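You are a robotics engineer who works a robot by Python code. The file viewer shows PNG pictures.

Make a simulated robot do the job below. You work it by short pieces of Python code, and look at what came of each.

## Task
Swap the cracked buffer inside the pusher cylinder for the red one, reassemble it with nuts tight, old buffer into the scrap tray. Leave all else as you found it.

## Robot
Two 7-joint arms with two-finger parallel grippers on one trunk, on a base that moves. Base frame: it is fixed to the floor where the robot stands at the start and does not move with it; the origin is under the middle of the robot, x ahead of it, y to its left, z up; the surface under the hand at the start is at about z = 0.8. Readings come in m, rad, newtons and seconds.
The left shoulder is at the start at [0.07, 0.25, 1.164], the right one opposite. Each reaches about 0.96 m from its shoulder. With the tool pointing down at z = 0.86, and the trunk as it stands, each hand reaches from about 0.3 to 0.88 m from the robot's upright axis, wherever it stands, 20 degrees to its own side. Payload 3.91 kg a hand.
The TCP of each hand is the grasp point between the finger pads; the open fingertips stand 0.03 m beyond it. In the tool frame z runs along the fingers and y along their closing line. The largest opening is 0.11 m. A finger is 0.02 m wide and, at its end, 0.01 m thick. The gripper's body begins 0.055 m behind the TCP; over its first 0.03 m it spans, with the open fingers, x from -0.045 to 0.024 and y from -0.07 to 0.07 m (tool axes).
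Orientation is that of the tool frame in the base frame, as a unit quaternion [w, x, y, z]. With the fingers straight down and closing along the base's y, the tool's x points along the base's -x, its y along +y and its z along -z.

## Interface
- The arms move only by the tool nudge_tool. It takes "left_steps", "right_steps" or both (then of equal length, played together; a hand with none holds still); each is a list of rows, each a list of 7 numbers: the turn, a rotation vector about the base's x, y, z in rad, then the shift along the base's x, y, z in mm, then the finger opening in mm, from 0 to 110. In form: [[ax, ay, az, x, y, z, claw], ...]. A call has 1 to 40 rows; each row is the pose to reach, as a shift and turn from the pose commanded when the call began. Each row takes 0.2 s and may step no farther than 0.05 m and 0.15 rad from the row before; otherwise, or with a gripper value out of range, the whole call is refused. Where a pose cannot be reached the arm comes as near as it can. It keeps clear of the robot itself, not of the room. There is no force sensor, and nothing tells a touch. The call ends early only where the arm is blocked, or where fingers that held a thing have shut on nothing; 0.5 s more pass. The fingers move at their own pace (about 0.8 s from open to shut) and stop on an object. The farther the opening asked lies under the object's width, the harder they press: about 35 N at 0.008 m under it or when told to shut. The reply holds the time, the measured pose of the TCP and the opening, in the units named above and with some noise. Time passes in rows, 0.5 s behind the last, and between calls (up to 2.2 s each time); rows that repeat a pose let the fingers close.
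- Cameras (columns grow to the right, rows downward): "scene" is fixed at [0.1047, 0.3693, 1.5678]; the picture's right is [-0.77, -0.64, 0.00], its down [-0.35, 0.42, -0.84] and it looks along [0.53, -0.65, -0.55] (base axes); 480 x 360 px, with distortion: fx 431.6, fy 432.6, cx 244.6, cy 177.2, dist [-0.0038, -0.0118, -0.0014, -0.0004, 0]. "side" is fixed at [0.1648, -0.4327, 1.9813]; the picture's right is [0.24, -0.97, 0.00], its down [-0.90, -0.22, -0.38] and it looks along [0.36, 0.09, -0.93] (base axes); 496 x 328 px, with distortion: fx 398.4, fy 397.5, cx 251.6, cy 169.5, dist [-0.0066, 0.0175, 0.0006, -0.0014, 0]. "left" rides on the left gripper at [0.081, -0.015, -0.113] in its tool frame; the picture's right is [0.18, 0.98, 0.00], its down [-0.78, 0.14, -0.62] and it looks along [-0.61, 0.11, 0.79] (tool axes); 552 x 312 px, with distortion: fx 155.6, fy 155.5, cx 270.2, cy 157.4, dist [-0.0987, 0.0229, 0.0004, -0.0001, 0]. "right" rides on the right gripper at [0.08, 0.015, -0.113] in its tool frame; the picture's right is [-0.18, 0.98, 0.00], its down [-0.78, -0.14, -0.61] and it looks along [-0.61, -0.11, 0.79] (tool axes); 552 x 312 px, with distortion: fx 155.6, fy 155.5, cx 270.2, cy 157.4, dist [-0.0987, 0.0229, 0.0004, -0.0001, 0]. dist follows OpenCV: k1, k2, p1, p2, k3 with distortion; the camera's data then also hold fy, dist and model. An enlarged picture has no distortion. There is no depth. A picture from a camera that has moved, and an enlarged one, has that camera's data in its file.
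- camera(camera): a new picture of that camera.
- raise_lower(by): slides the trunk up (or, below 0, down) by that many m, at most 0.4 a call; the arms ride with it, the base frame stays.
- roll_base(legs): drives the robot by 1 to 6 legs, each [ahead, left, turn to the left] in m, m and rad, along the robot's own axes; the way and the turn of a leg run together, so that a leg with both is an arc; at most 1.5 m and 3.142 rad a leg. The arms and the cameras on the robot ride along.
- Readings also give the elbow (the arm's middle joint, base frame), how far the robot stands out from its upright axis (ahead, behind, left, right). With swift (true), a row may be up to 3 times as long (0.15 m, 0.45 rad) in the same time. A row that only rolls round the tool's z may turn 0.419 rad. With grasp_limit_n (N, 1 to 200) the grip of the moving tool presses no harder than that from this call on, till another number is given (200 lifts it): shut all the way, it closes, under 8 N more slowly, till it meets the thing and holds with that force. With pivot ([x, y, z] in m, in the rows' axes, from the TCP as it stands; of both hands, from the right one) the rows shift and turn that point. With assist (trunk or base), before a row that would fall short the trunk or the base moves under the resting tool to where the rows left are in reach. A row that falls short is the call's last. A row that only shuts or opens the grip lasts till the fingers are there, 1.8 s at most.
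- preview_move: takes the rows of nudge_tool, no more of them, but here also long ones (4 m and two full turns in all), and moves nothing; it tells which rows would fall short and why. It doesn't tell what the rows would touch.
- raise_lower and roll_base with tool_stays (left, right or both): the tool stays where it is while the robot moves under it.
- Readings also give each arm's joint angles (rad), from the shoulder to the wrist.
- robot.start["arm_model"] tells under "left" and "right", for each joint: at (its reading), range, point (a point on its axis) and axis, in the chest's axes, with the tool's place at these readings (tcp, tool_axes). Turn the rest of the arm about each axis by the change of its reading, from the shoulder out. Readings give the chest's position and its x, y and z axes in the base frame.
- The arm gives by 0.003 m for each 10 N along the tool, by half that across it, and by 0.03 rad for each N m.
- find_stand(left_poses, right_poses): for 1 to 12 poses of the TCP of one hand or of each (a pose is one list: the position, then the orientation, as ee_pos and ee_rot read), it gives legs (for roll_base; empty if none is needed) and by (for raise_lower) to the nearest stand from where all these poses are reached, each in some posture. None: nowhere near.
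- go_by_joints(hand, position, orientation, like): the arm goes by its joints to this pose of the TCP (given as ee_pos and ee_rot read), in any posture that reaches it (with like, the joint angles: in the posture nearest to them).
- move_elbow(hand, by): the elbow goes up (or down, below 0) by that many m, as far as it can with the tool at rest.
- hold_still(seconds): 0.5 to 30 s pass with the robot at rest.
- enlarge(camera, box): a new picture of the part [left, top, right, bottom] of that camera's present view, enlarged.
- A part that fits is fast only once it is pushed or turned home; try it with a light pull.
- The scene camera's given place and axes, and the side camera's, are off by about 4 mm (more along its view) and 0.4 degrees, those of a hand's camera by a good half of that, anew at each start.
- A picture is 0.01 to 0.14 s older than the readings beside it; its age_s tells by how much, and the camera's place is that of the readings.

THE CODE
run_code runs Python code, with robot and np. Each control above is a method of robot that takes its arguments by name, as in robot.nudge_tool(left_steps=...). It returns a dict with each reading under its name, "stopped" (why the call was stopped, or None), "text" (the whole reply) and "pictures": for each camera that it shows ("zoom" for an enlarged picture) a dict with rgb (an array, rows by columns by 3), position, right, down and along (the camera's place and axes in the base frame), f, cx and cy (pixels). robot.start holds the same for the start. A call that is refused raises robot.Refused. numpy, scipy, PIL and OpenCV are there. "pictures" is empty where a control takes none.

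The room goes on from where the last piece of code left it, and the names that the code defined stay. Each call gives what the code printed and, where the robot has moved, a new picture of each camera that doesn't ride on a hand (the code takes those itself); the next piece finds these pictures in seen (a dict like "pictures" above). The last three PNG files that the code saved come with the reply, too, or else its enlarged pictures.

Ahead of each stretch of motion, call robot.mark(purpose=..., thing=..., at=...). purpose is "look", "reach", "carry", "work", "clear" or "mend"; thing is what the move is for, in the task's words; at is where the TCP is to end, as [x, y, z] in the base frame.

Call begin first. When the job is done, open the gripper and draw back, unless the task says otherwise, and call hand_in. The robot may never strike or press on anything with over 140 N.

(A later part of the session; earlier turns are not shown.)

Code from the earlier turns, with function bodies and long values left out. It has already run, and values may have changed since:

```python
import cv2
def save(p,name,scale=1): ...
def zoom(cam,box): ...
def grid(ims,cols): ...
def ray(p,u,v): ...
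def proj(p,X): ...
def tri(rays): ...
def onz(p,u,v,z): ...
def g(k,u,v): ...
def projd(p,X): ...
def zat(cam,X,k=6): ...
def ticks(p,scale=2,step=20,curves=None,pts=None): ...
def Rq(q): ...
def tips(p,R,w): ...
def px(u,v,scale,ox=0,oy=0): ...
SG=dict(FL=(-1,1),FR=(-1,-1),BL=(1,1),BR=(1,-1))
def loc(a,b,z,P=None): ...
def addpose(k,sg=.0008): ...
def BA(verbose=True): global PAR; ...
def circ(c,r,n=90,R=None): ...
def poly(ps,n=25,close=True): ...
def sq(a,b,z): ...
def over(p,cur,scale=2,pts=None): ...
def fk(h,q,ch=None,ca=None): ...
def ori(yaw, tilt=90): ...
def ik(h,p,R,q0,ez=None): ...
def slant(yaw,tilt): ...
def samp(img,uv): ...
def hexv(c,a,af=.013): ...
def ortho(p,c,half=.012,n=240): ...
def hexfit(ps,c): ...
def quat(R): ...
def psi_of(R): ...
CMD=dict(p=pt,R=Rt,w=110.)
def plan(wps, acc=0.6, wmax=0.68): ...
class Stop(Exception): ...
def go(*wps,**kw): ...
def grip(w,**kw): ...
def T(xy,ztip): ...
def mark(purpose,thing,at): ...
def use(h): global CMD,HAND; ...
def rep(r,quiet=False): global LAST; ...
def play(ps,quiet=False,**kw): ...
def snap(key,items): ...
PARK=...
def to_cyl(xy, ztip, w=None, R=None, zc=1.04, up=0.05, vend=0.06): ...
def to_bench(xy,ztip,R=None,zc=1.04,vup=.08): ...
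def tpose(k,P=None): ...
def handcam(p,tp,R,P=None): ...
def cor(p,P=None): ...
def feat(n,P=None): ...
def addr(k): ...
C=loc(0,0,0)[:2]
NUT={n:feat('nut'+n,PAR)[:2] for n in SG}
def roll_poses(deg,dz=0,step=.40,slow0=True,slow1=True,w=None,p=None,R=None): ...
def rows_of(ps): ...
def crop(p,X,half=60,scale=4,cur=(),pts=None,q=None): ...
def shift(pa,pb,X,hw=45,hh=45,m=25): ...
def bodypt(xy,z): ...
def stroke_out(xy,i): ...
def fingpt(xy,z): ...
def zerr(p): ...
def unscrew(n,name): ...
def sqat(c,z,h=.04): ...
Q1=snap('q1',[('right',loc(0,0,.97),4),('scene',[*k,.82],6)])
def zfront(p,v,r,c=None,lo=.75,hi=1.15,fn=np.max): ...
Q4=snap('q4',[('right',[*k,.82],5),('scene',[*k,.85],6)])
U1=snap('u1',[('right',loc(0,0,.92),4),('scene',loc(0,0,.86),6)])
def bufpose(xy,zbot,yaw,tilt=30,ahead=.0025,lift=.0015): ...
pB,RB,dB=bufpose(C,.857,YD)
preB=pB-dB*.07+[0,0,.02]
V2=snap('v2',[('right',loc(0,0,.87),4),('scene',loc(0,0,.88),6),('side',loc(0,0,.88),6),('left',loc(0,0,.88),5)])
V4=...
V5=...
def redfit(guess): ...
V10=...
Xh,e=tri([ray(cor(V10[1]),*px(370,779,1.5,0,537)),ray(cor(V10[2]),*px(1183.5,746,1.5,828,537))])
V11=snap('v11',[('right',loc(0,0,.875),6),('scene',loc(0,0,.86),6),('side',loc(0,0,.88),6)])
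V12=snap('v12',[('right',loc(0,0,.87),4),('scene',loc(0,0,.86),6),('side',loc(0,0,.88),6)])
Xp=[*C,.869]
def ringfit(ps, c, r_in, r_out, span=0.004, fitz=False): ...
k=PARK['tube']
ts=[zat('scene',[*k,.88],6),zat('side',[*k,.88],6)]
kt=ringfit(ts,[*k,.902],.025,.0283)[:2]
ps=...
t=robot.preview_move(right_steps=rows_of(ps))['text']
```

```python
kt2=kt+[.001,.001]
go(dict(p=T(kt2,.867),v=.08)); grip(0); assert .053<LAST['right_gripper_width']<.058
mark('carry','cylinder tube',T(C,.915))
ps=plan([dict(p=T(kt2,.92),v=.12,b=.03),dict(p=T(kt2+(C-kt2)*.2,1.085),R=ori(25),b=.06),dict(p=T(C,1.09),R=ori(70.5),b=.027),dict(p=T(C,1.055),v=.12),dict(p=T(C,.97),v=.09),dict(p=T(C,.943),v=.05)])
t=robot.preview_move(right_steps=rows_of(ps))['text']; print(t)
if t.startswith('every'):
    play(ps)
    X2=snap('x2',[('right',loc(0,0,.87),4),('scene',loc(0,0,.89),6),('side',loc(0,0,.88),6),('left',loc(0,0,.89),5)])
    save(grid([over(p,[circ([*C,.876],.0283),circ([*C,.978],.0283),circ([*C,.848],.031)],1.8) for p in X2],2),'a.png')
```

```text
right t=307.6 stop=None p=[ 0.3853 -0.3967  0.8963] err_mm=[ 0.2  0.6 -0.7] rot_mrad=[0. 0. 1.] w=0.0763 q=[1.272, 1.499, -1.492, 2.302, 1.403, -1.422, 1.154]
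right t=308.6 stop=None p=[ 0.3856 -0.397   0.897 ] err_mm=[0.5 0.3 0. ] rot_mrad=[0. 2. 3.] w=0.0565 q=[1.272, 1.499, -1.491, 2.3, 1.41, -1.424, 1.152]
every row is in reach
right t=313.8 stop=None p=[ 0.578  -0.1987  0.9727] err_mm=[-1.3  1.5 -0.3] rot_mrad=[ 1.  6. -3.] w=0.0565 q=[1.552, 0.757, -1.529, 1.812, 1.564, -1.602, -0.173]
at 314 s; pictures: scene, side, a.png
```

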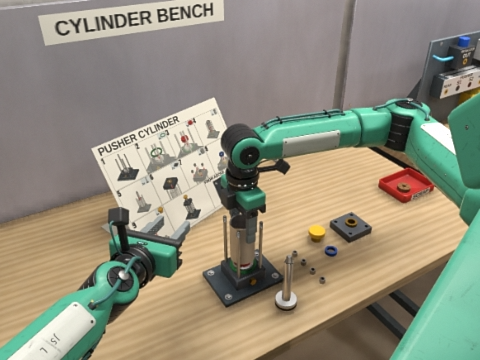

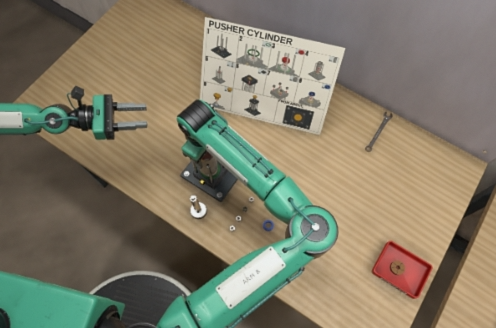

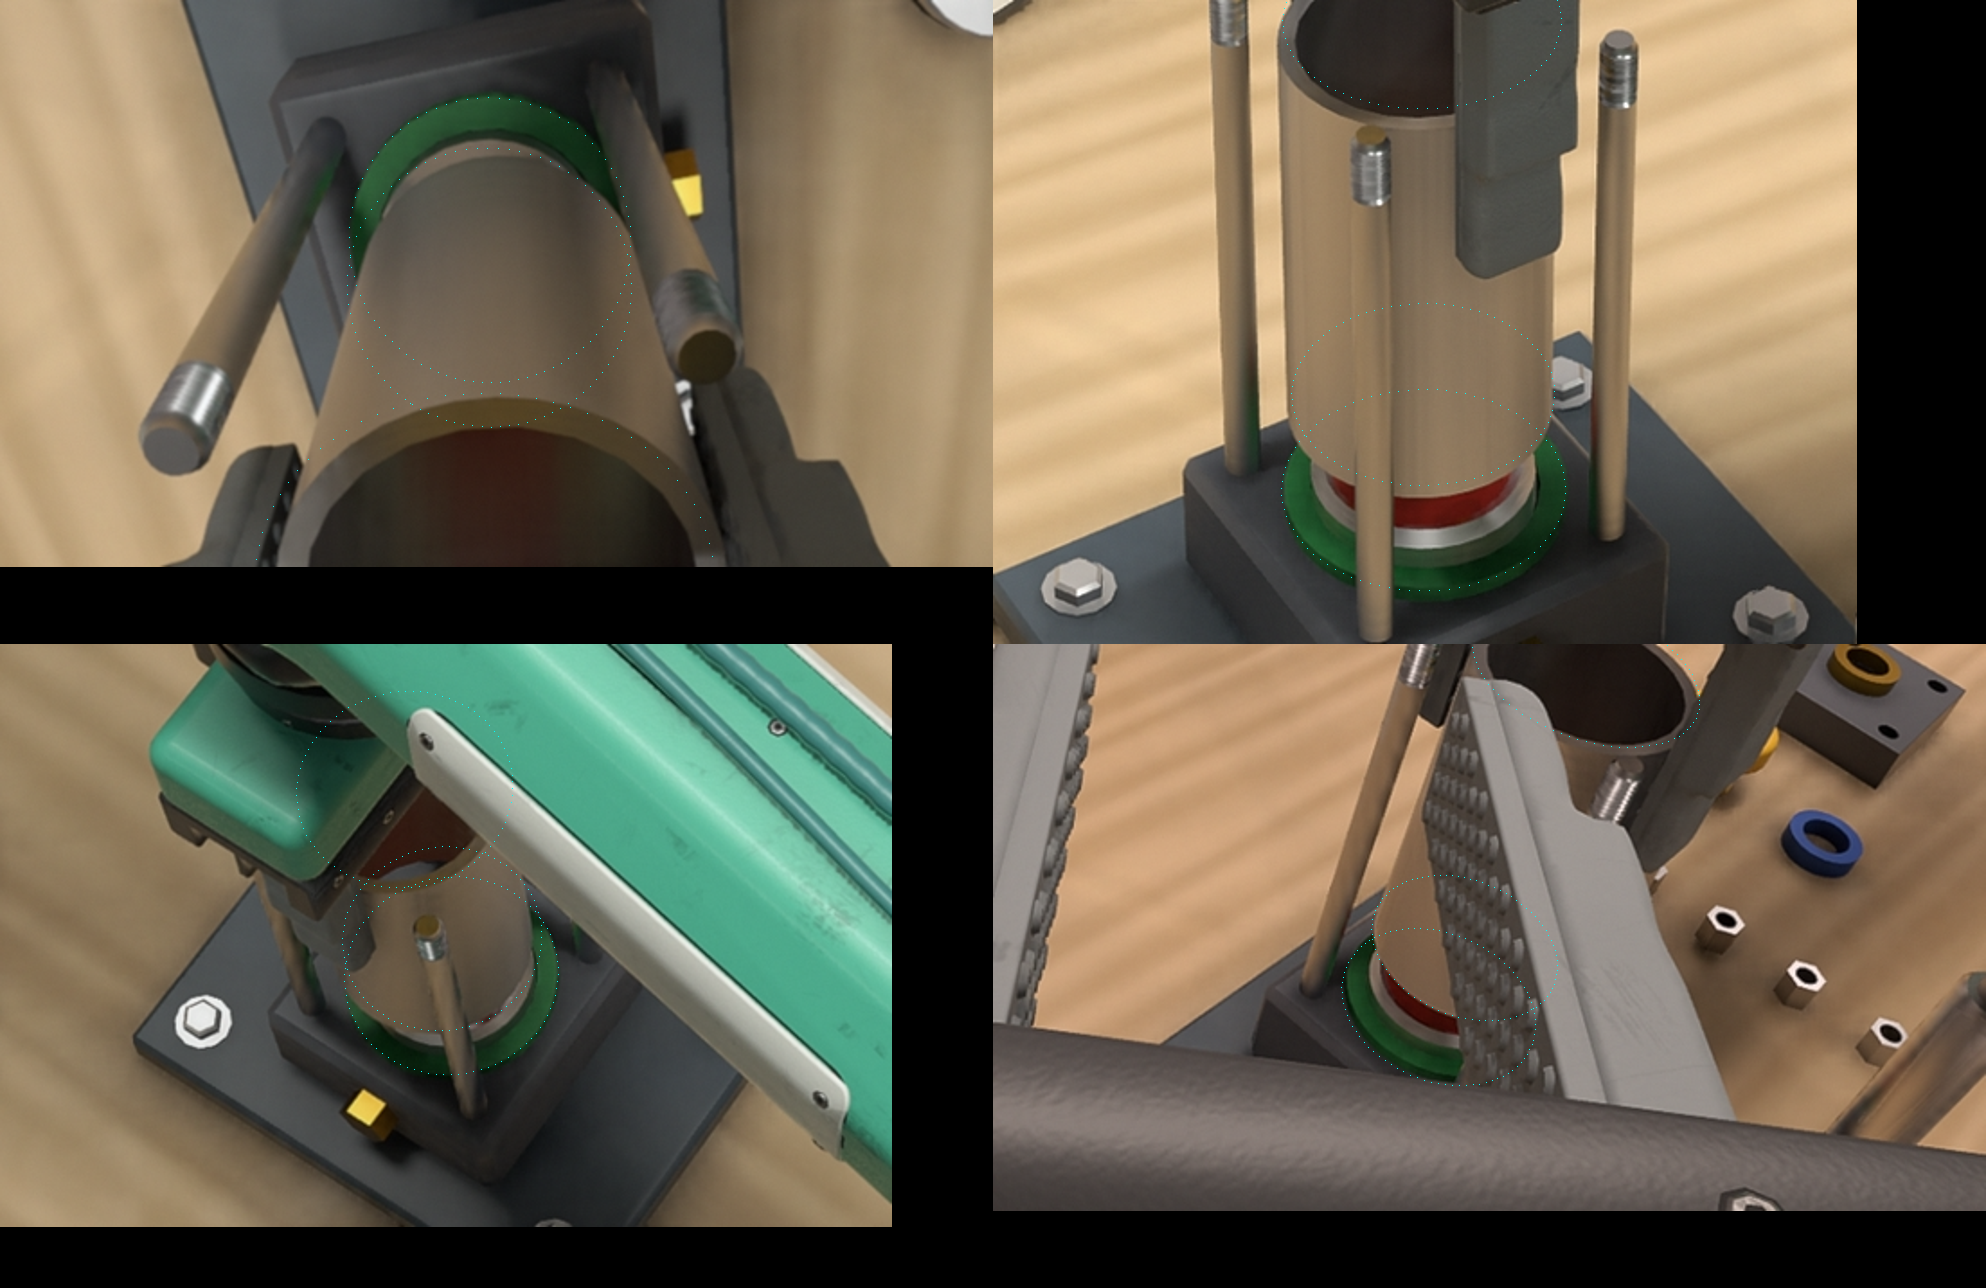

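```python
c2_=C+[.0008,-.0014]
go(dict(p=T(c2_,.932),v=.03,b=.004),dict(p=T(c2_,.9125),v=.02))
X3=snap('x3',[('right',loc(0,0,.92),4),('scene',loc(0,0,.86),6),('scene',loc(0,0,.97),6)]); print(zerr(X3[0]))
save(grid([over(p,[circ([*C,.8485],.0283),circ([*C,.9503],.0283)],1.5) for p in X3+[U1[1]]],2),'a.png')
```

```text
right t=315.5 stop=None p=[ 0.5803 -0.2025  0.9462] err_mm=[ 0.2 -0.9  3.7] rot_mrad=[ 0.  3. -3.] w=0.0565 q=[1.529, 0.759, -1.569, 1.801, 1.536, -1.553, -0.183]
3.9427215525841275
at 315 s; pictures: scene, side, a.png
```

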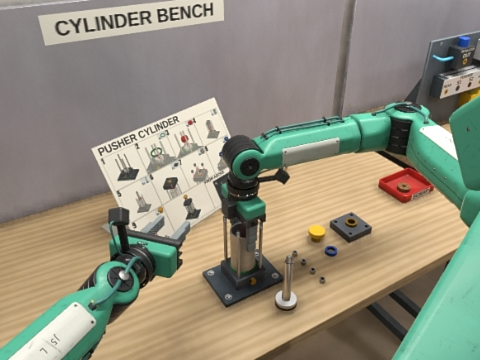

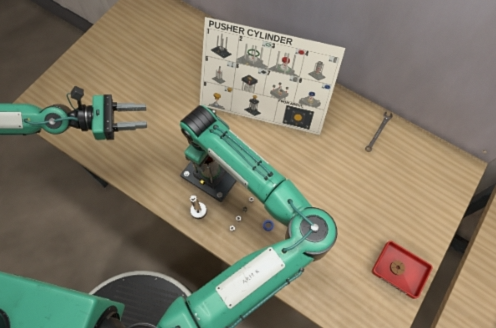

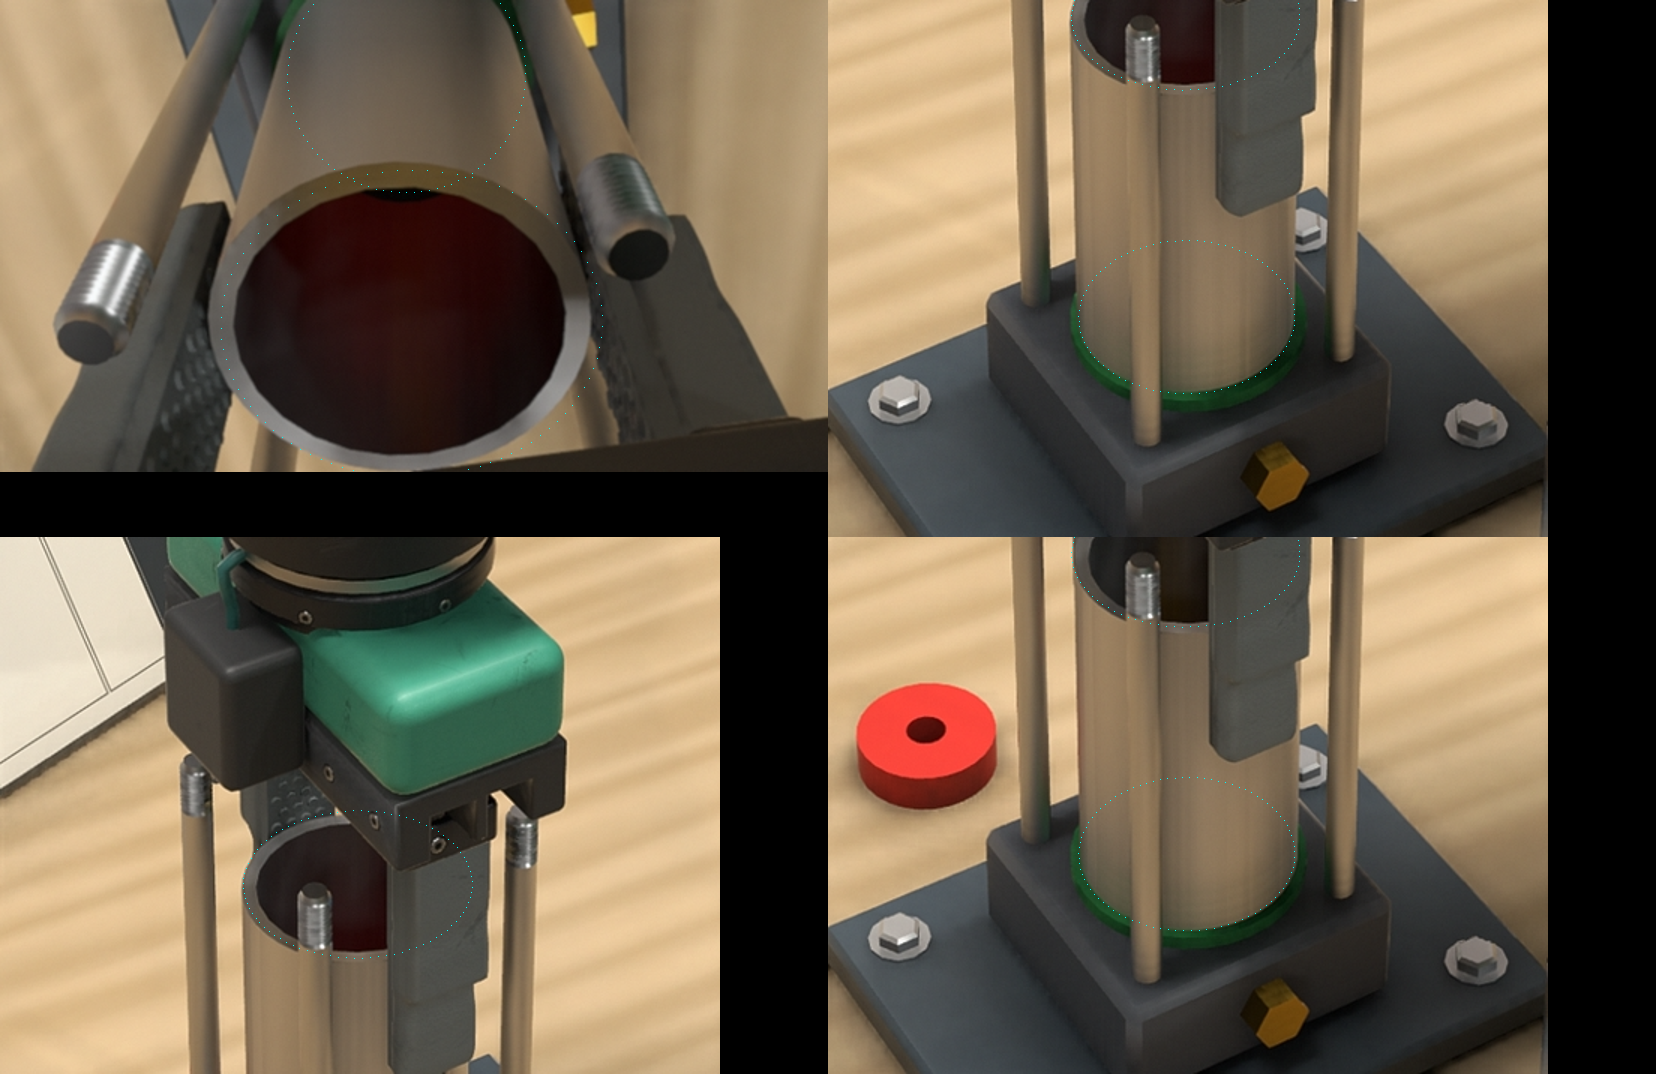

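```python
mark('clear','cylinder tube',T(C,.99)); grip(70)
k=PARK['piston']+[.0003,.0005]; mark('reach','piston rod',T(k,.903))
go(dict(p=T(c2_,.99),v=.12),dict(p=T(C,1.02),b=.025),dict(p=T(k,1.01),b=.035,w=40),dict(p=T(k,.962),v=.12))
X4=snap('x4',[('right',[*k,.92],4),('scene',[*k,.85],6),('scene',loc(0,0,.97),6),('scene',[*k,.95],6)])
print(shift(Q4[1],X4[1],[*k,.81],60,40,20))
save(grid([over(p,[circ([*C,.9503],.0283),circ([*k,.822],.0245),circ([*k,.949],.0045,20)],1.5) for p in X4],2),'a.png')
```

```text
right t=316.8 stop=None p=[ 0.5798 -0.2035  0.9399] err_mm=[-0.3 -1.9 -2.6] rot_mrad=[ 0.  3. -3.] w=0.0709 q=[1.524, 0.763, -1.571, 1.805, 1.529, -1.548, -0.183]
right t=319.2 stop=None p=[ 0.4546 -0.1965  0.9928] err_mm=[1.5 0.7 0.8] rot_mrad=[ 2.  4. -3.] w=0.0396 q=[1.585, 0.892, -1.515, 2.204, 1.618, -1.62, 0.087]
(array([ 0.1263, -0.1482]), np.float32(0.9910564))
at 319 s; pictures: scene, side, a.png
```

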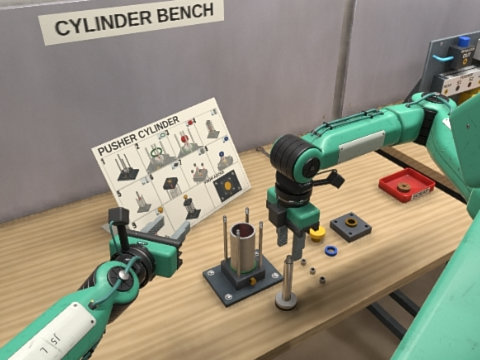

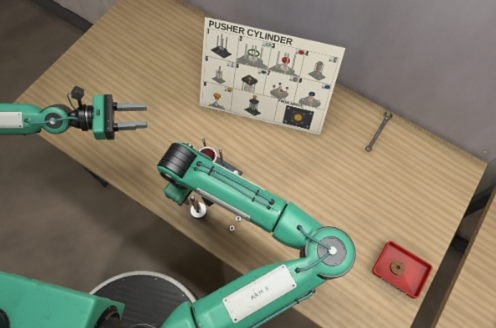

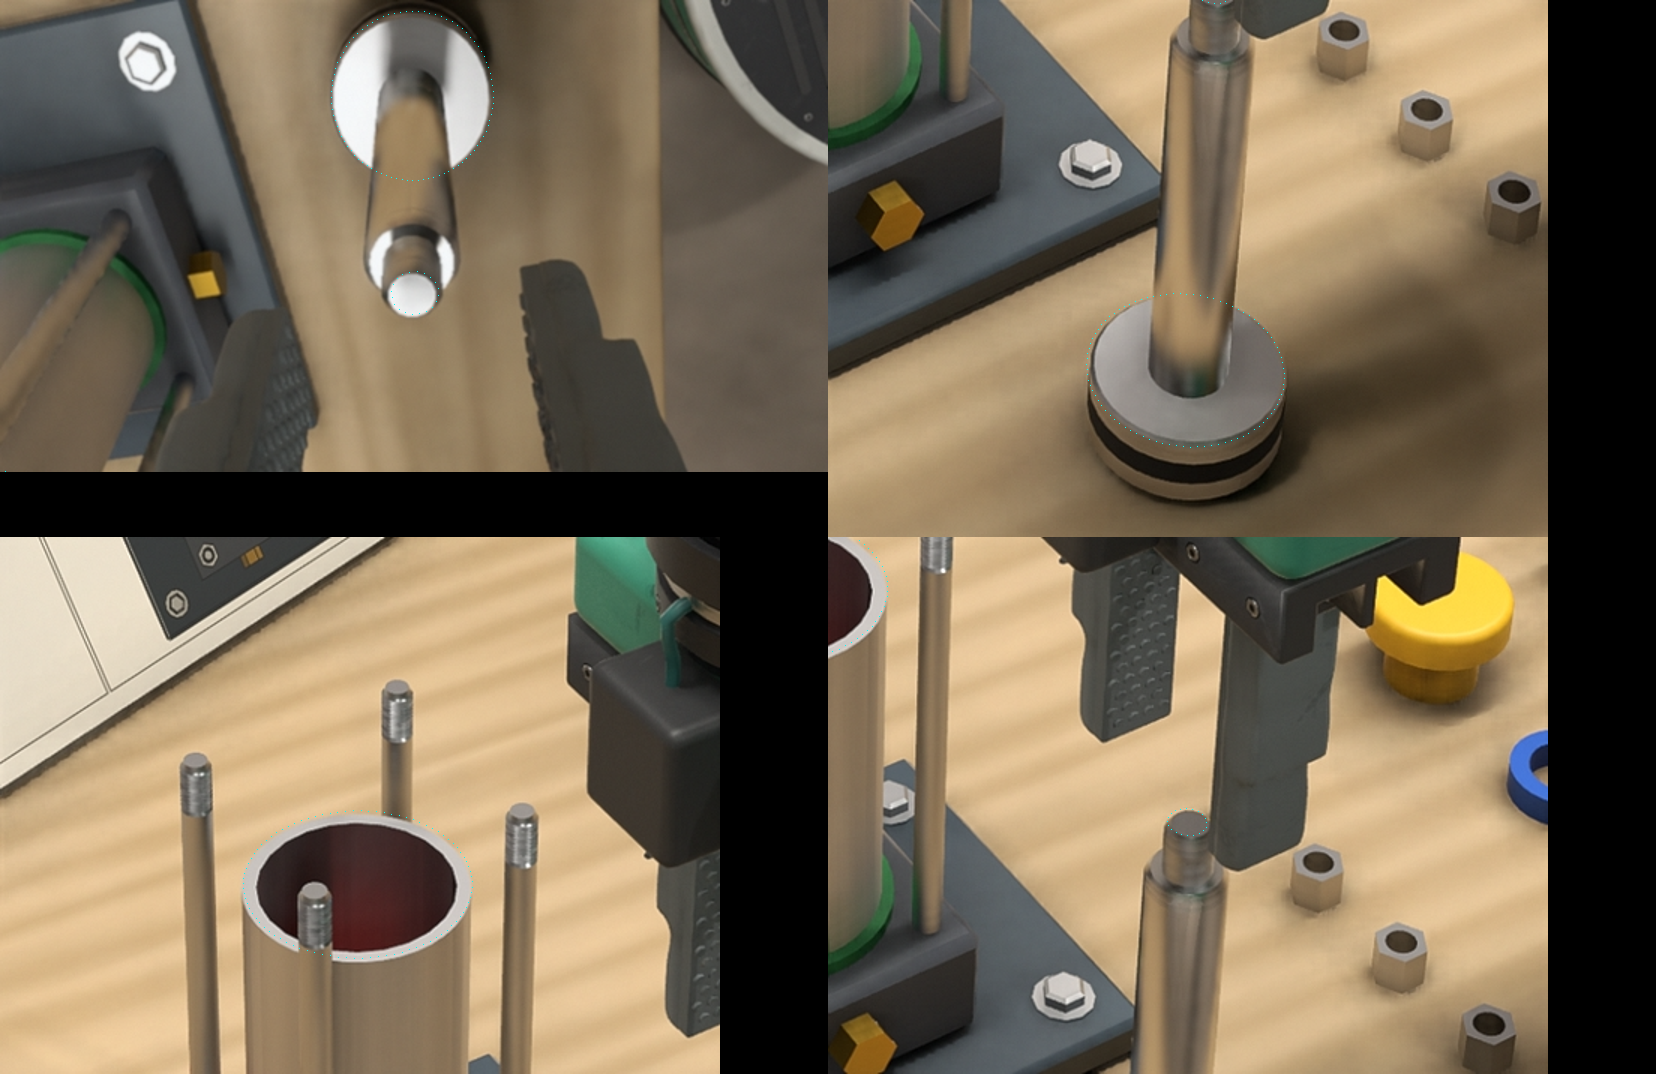

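```python
k2=k+[-.001,-.0004]
go(dict(p=T(k2,.903),v=.08)); grip(0); assert .018<LAST['right_gripper_width']<.021
mark('carry','piston',T(C,.972))
go(dict(p=T(k2,.93),v=.08),dict(p=T(k2,1.125),b=.045,v=.2),dict(p=T(C,1.125),b=.025,v=.18),dict(p=T(C,1.09),v=.1),dict(p=T(C,1.058),v=.05))
X5=snap('x5',[('right',loc(0,0,.96),6),('scene',loc(0,0,.97),6),('side',loc(0,0,.96),6),('left',loc(0,0,.97),6)])
zb=.955
save(grid([crop(p,[*C,.962],half=110,scale=3.5,cur=[circ([*C,.9503],.0283),circ([*C,zb+.002],.0243),circ([*C,zb+.022],.0243)]) for p in X5],2),'a.png')
```

```text
right t=320.5 stop=None p=[ 0.4506 -0.1979  0.9336] err_mm=[-1.5 -0.3  0.6] rot_mrad=[ 0.  3. -3.] w=0.0396 q=[1.48, 0.897, -1.573, 2.208, 1.484, -1.546, 0.084]
right t=321.3 stop=None p=[ 0.4517 -0.1983  0.933 ] err_mm=[-0.4 -0.7  0. ] rot_mrad=[ 1.  6. -3.] w=0.0197 q=[1.48, 0.897, -1.573, 2.206, 1.482, -1.546, 0.084]
right t=324.9 stop=None p=[ 0.5808 -0.2004  1.0853] err_mm=[ 1.5 -0.2 -2.7] rot_mrad=[ 1.  6. -3.] w=0.0197 q=[1.756, 0.738, -1.506, 1.761, 1.744, -1.73, -0.187]
at 325 s; pictures: scene, side, a.png
```

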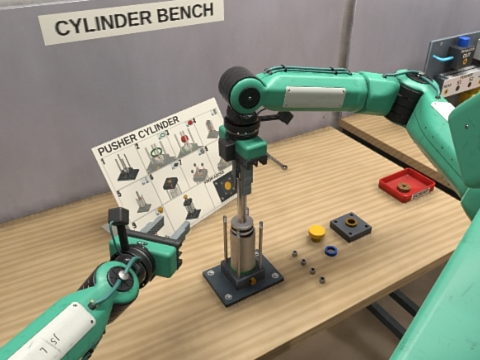

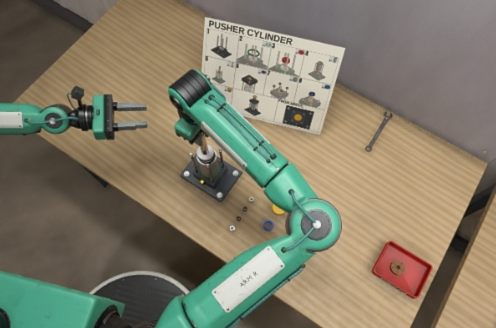

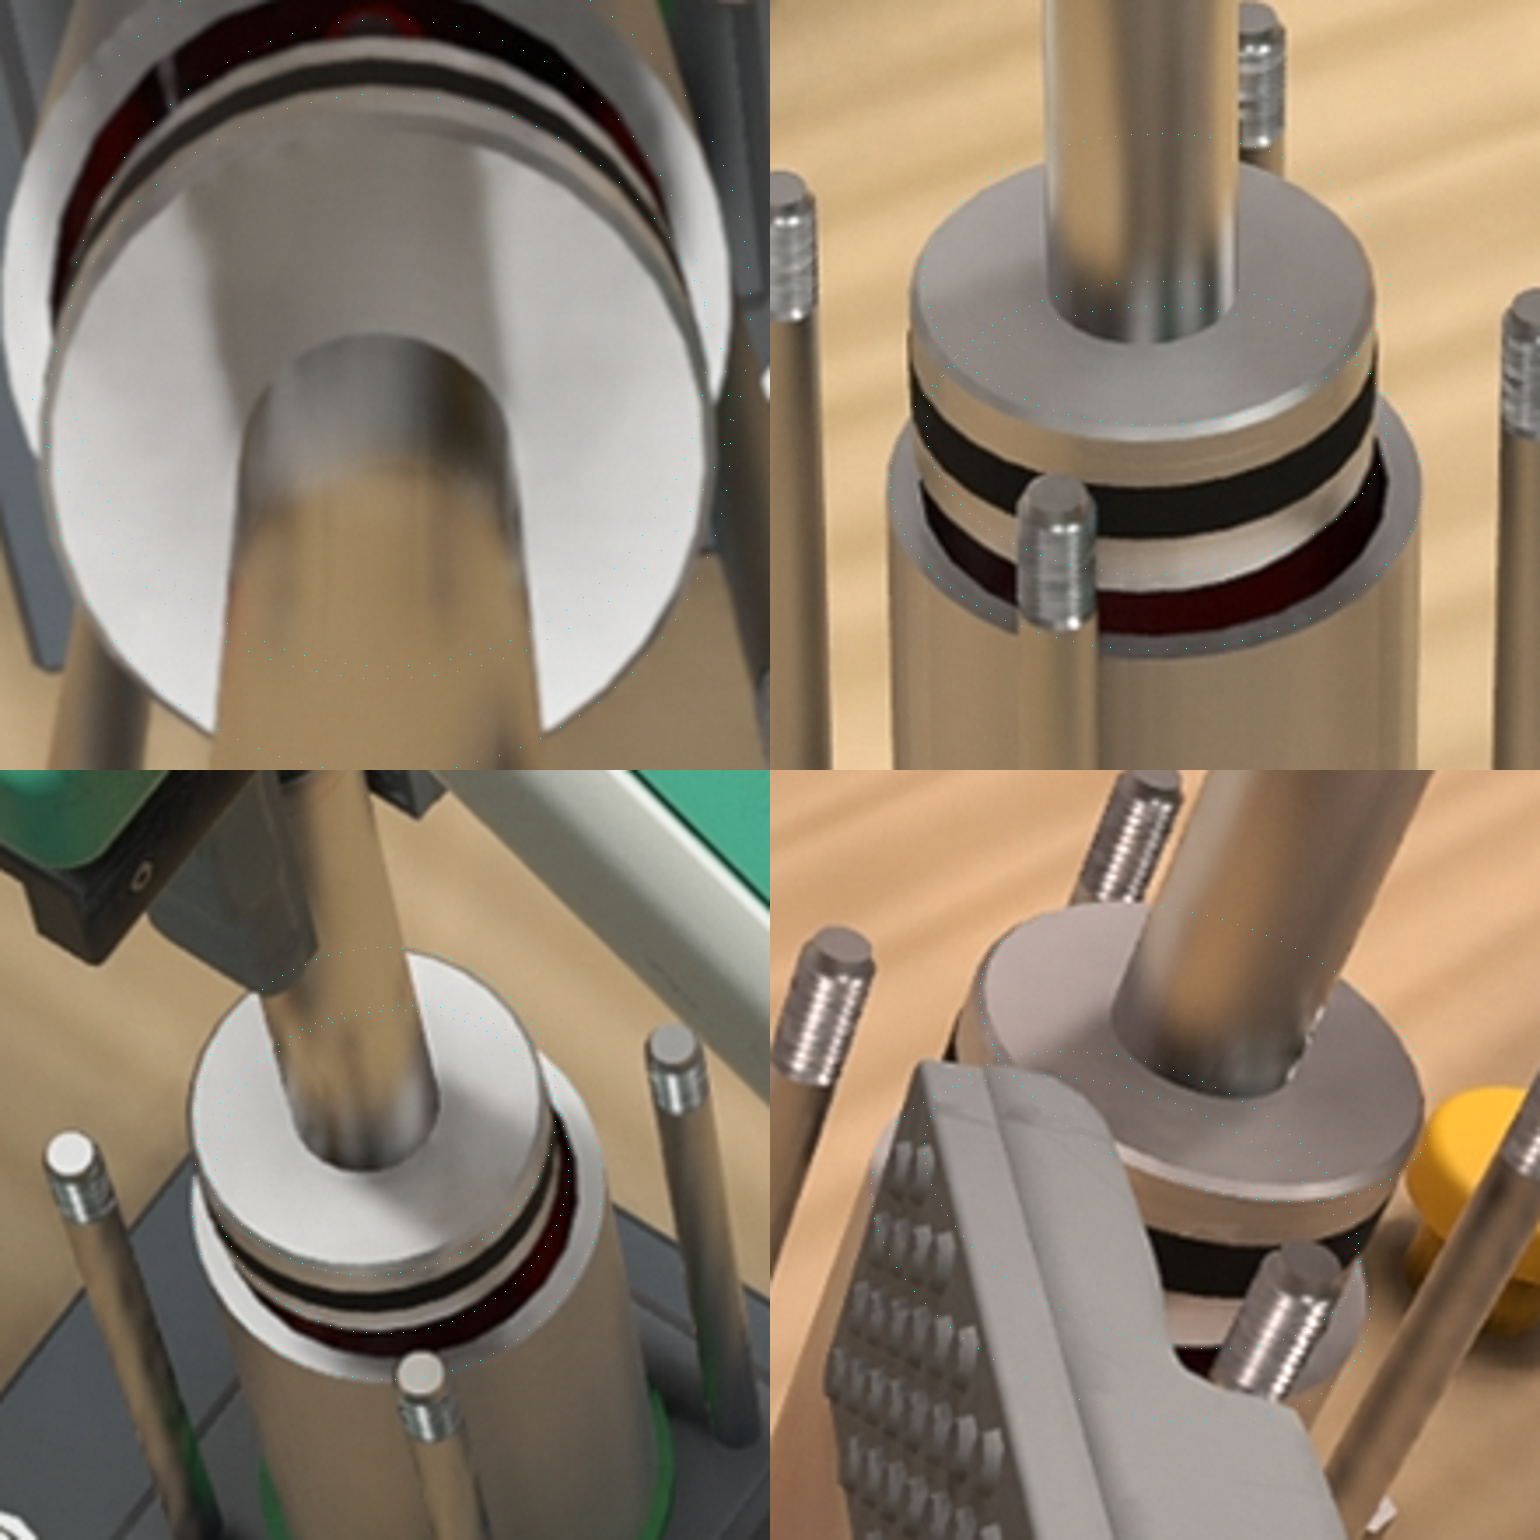

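```python
c2_=C+[-.001,-.0003]
go(dict(p=T(c2_,1.056),v=.02),dict(p=T(c2_,1.044),v=.015))
X6=snap('x6',[('right',loc(0,0,.96),6),('scene',loc(0,0,.97),6)]); e=zerr(X6[0]); print(e)
ims=[over(p,[],1.5) for p in X6]
if e<1.5:
    go(dict(p=T(C+[-.0005,0],.985),v=.05),dict(p=T(C+[-.0003,0],.9705),v=.025))
    X7=snap('x7',[('right',loc(0,0,.97),4),('scene',loc(0,0,.97),6)]); print(zerr(X7[0])); ims+=[over(p,[circ([*C,.9503],.0283)],1.5) for p in X7]
save(grid(ims,2),'a.png')
```

```text
right t=326.1 stop=None p=[ 0.5793 -0.2012  1.0727] err_mm=[ 1.  -0.7 -1.3] rot_mrad=[ 0.  3. -3.] w=0.0197 q=[1.735, 0.745, -1.513, 1.777, 1.723, -1.71, -0.183]
-1.5072784474159384
right t=328.4 stop=None p=[ 0.5779 -0.2006  1.0004] err_mm=[-1.1 -0.4 -0.1] rot_mrad=[ 2.  4. -3.] w=0.0197 q=[1.639, 0.761, -1.569, 1.812, 1.628, -1.606, -0.176]
0.8927215525840193
at 328 s; pictures: scene, side, a.png
```

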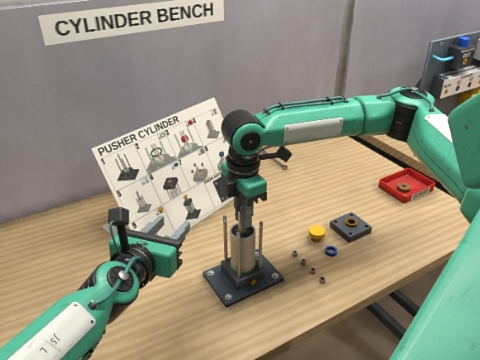

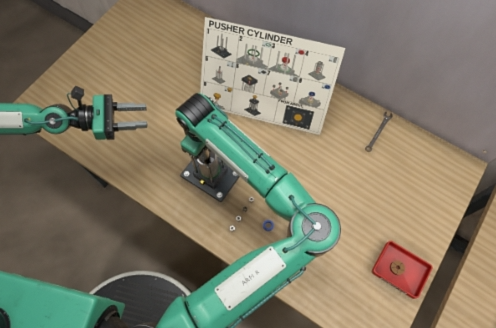

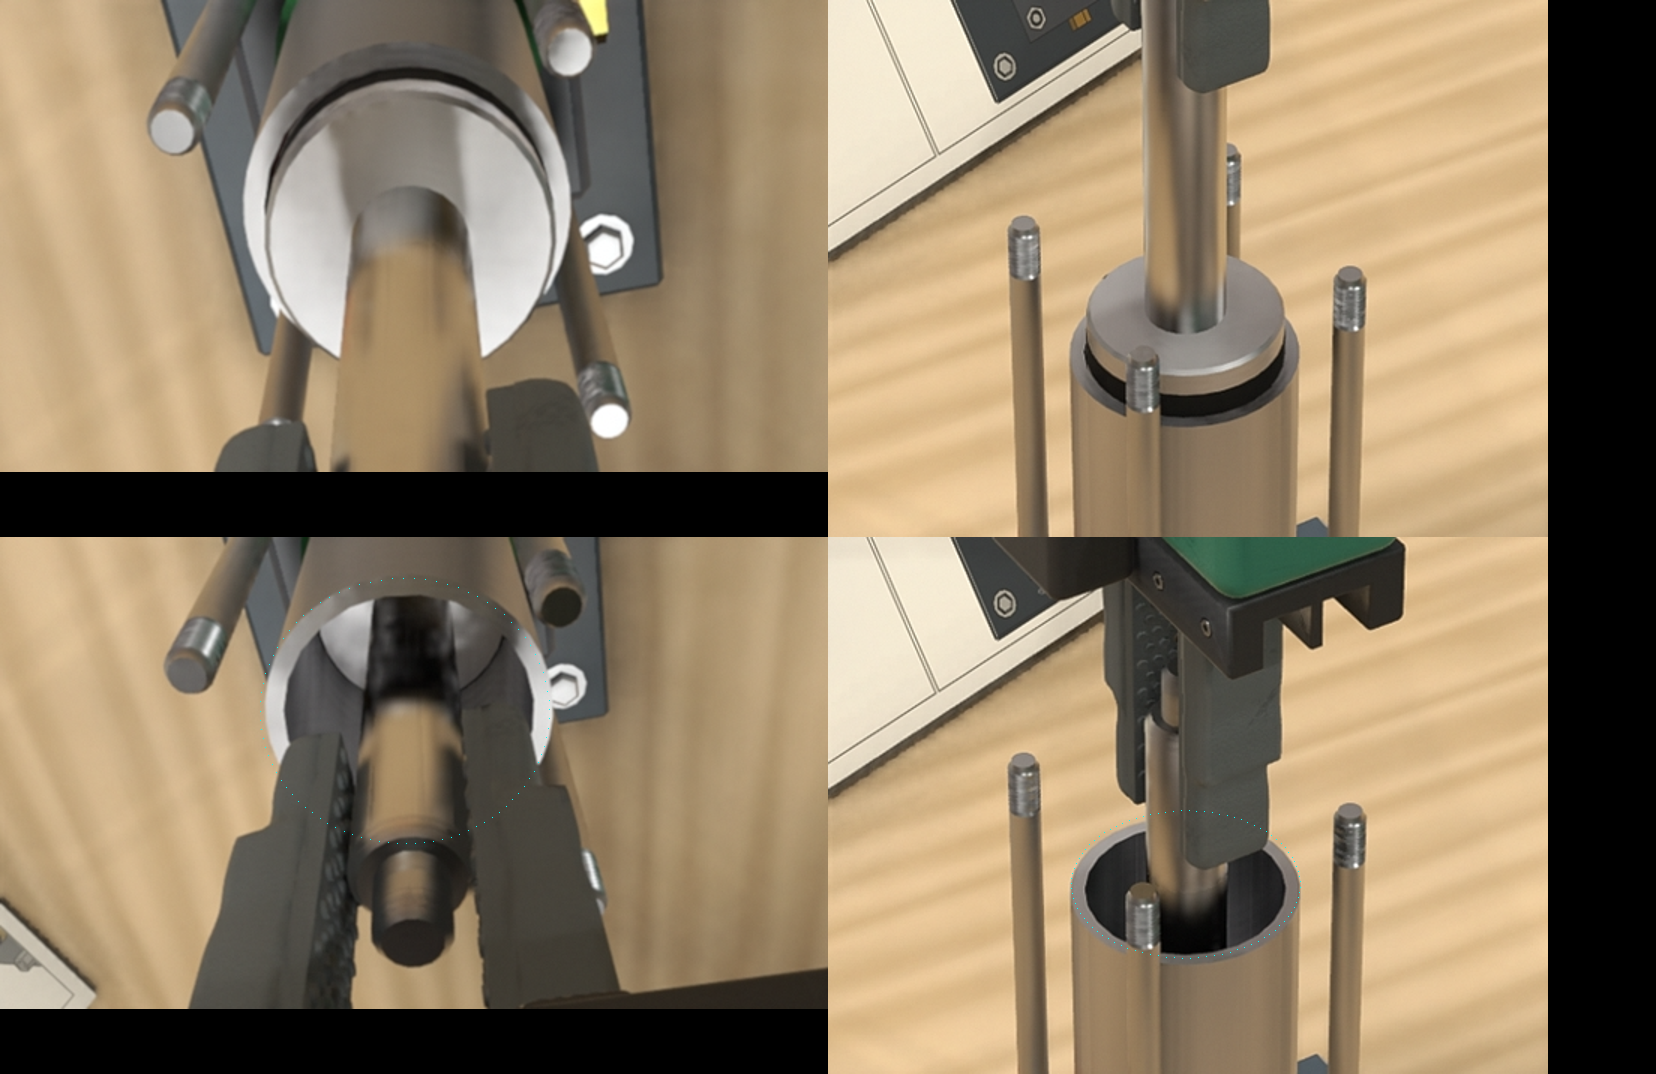

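```python
mark('clear','piston',T(C,1.03)); grip(36)
k=PARK['cap']+[.0007,.0005]; mark('reach','cylinder cap',T(k,.8035))
mid=k+(C-k)*.3
go(dict(p=T(CMD['p'],1.025),v=.12),dict(p=T(C,1.05),b=.022),dict(p=T(mid,1.0),b=.07,w=98),dict(p=T(k,.89),b=.03),dict(p=T(k,.835),v=.14))
Y1=snap('y1',[('right',[*k,.82],3),('scene',[*k,.82],6),('scene',loc(0,0,.97),6),('side',loc(0,0,.95),6)])
def holes(c,z): return [circ([*(NUT[n]-C+c),z],.0048,24) for n in SG]
print(shift(Q1[1],Y1[1],[*k,.82],40,25,20))
save(grid([over(p,[sqat(k,.8205),circ(loc(0,0,.9503),.028),circ(loc(0,0,1.018),.0045,30)]+holes(k,.8205),1.5) for p in Y1],2),'a.png')
```

```text
right t=329.0 stop=None p=[ 0.5781 -0.2008  1.0005] err_mm=[-0.9 -0.6  0. ] rot_mrad=[ 2.  4. -3.] w=0.0353 q=[1.637, 0.763, -1.569, 1.812, 1.628, -1.606, -0.178]
right t=333.1 stop=None p=[ 0.4686 -0.5261  0.8637] err_mm=[ 3.4 -1.2 -1.3] rot_mrad=[ 2.  4. -3.] w=0.0984 q=[1.412, 1.475, -1.676, 1.861, 1.48, -1.323, -0.831]
(array([-0.0322,  0.0574]), np.float32(0.96891755))
at 333 s; pictures: scene, side, a.png
```

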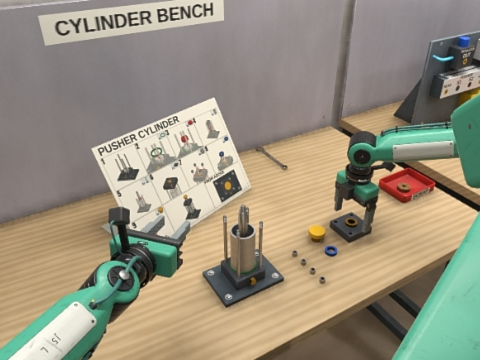

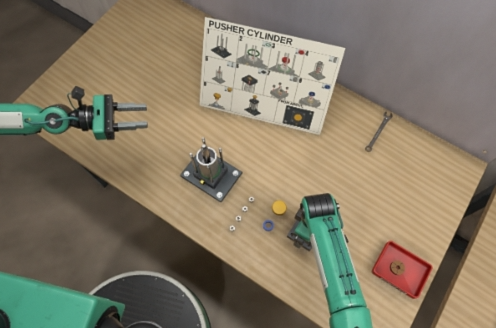

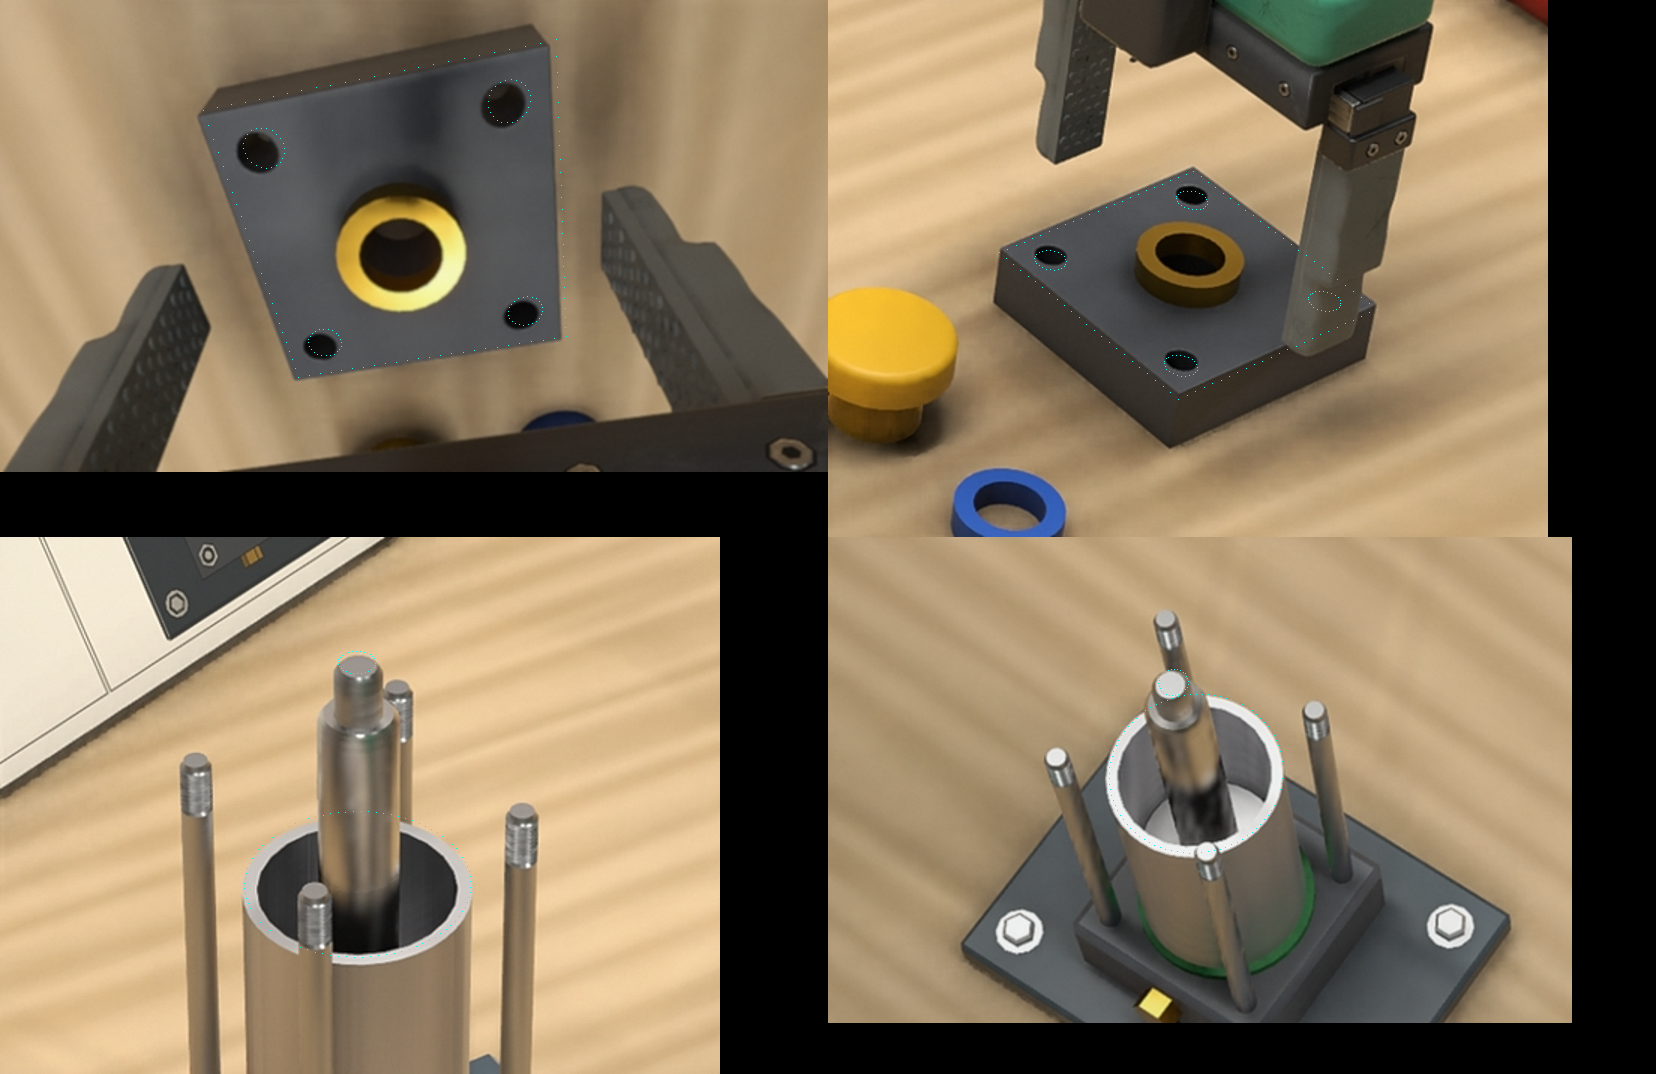

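```python
k2=k+[-.001,.0005]
go(dict(p=T(k2,.8042),v=.06)); grip(0); assert .077<LAST['right_gripper_width']<.081
mark('carry','cylinder cap',T(C,.953))
to_cyl(C,1.013,zc=1.035,vend=.035)
Y2=snap('y2',[('right',loc(0,0,1.02),3),('scene',loc(0,0,1.0),6),('side',loc(0,0,1.0),6),('left',loc(0,0,1.0),5)])
zt=1.013+.0163
def rodtips(): return [circ([*NUT[n],.981],.003,16) for n in SG]
save(grid([over(p,[sqat(C,zt,.0398),sqat(C,zt-.02,.0398)]+holes(C,zt)+rodtips(),1.8) for p in Y2],2),'a.png')
```

```text
right t=334.2 stop=None p=[ 0.4654 -0.5241  0.8327] err_mm=[ 1.2  0.3 -1.5] rot_mrad=[ 4.  5. -2.] w=0.0984 q=[1.36, 1.457, -1.698, 1.847, 1.454, -1.253, -0.819]
right t=335.5 stop=None p=[ 0.465  -0.5241  0.8326] err_mm=[ 0.8  0.3 -1.6] rot_mrad=[-3. -2. -2.] w=0.0796 q=[1.358, 1.461, -1.698, 1.852, 1.443, -1.248, -0.813]
right t=340.0 stop=None p=[ 0.5809 -0.2001  1.0424] err_mm=[ 1.6  0.1 -0.6] rot_mrad=[-2. -1. -2.] w=0.0796 q=[1.7, 0.75, -1.543, 1.791, 1.684, -1.663, -0.182]
at 340 s; pictures: scene, side, a.png
```

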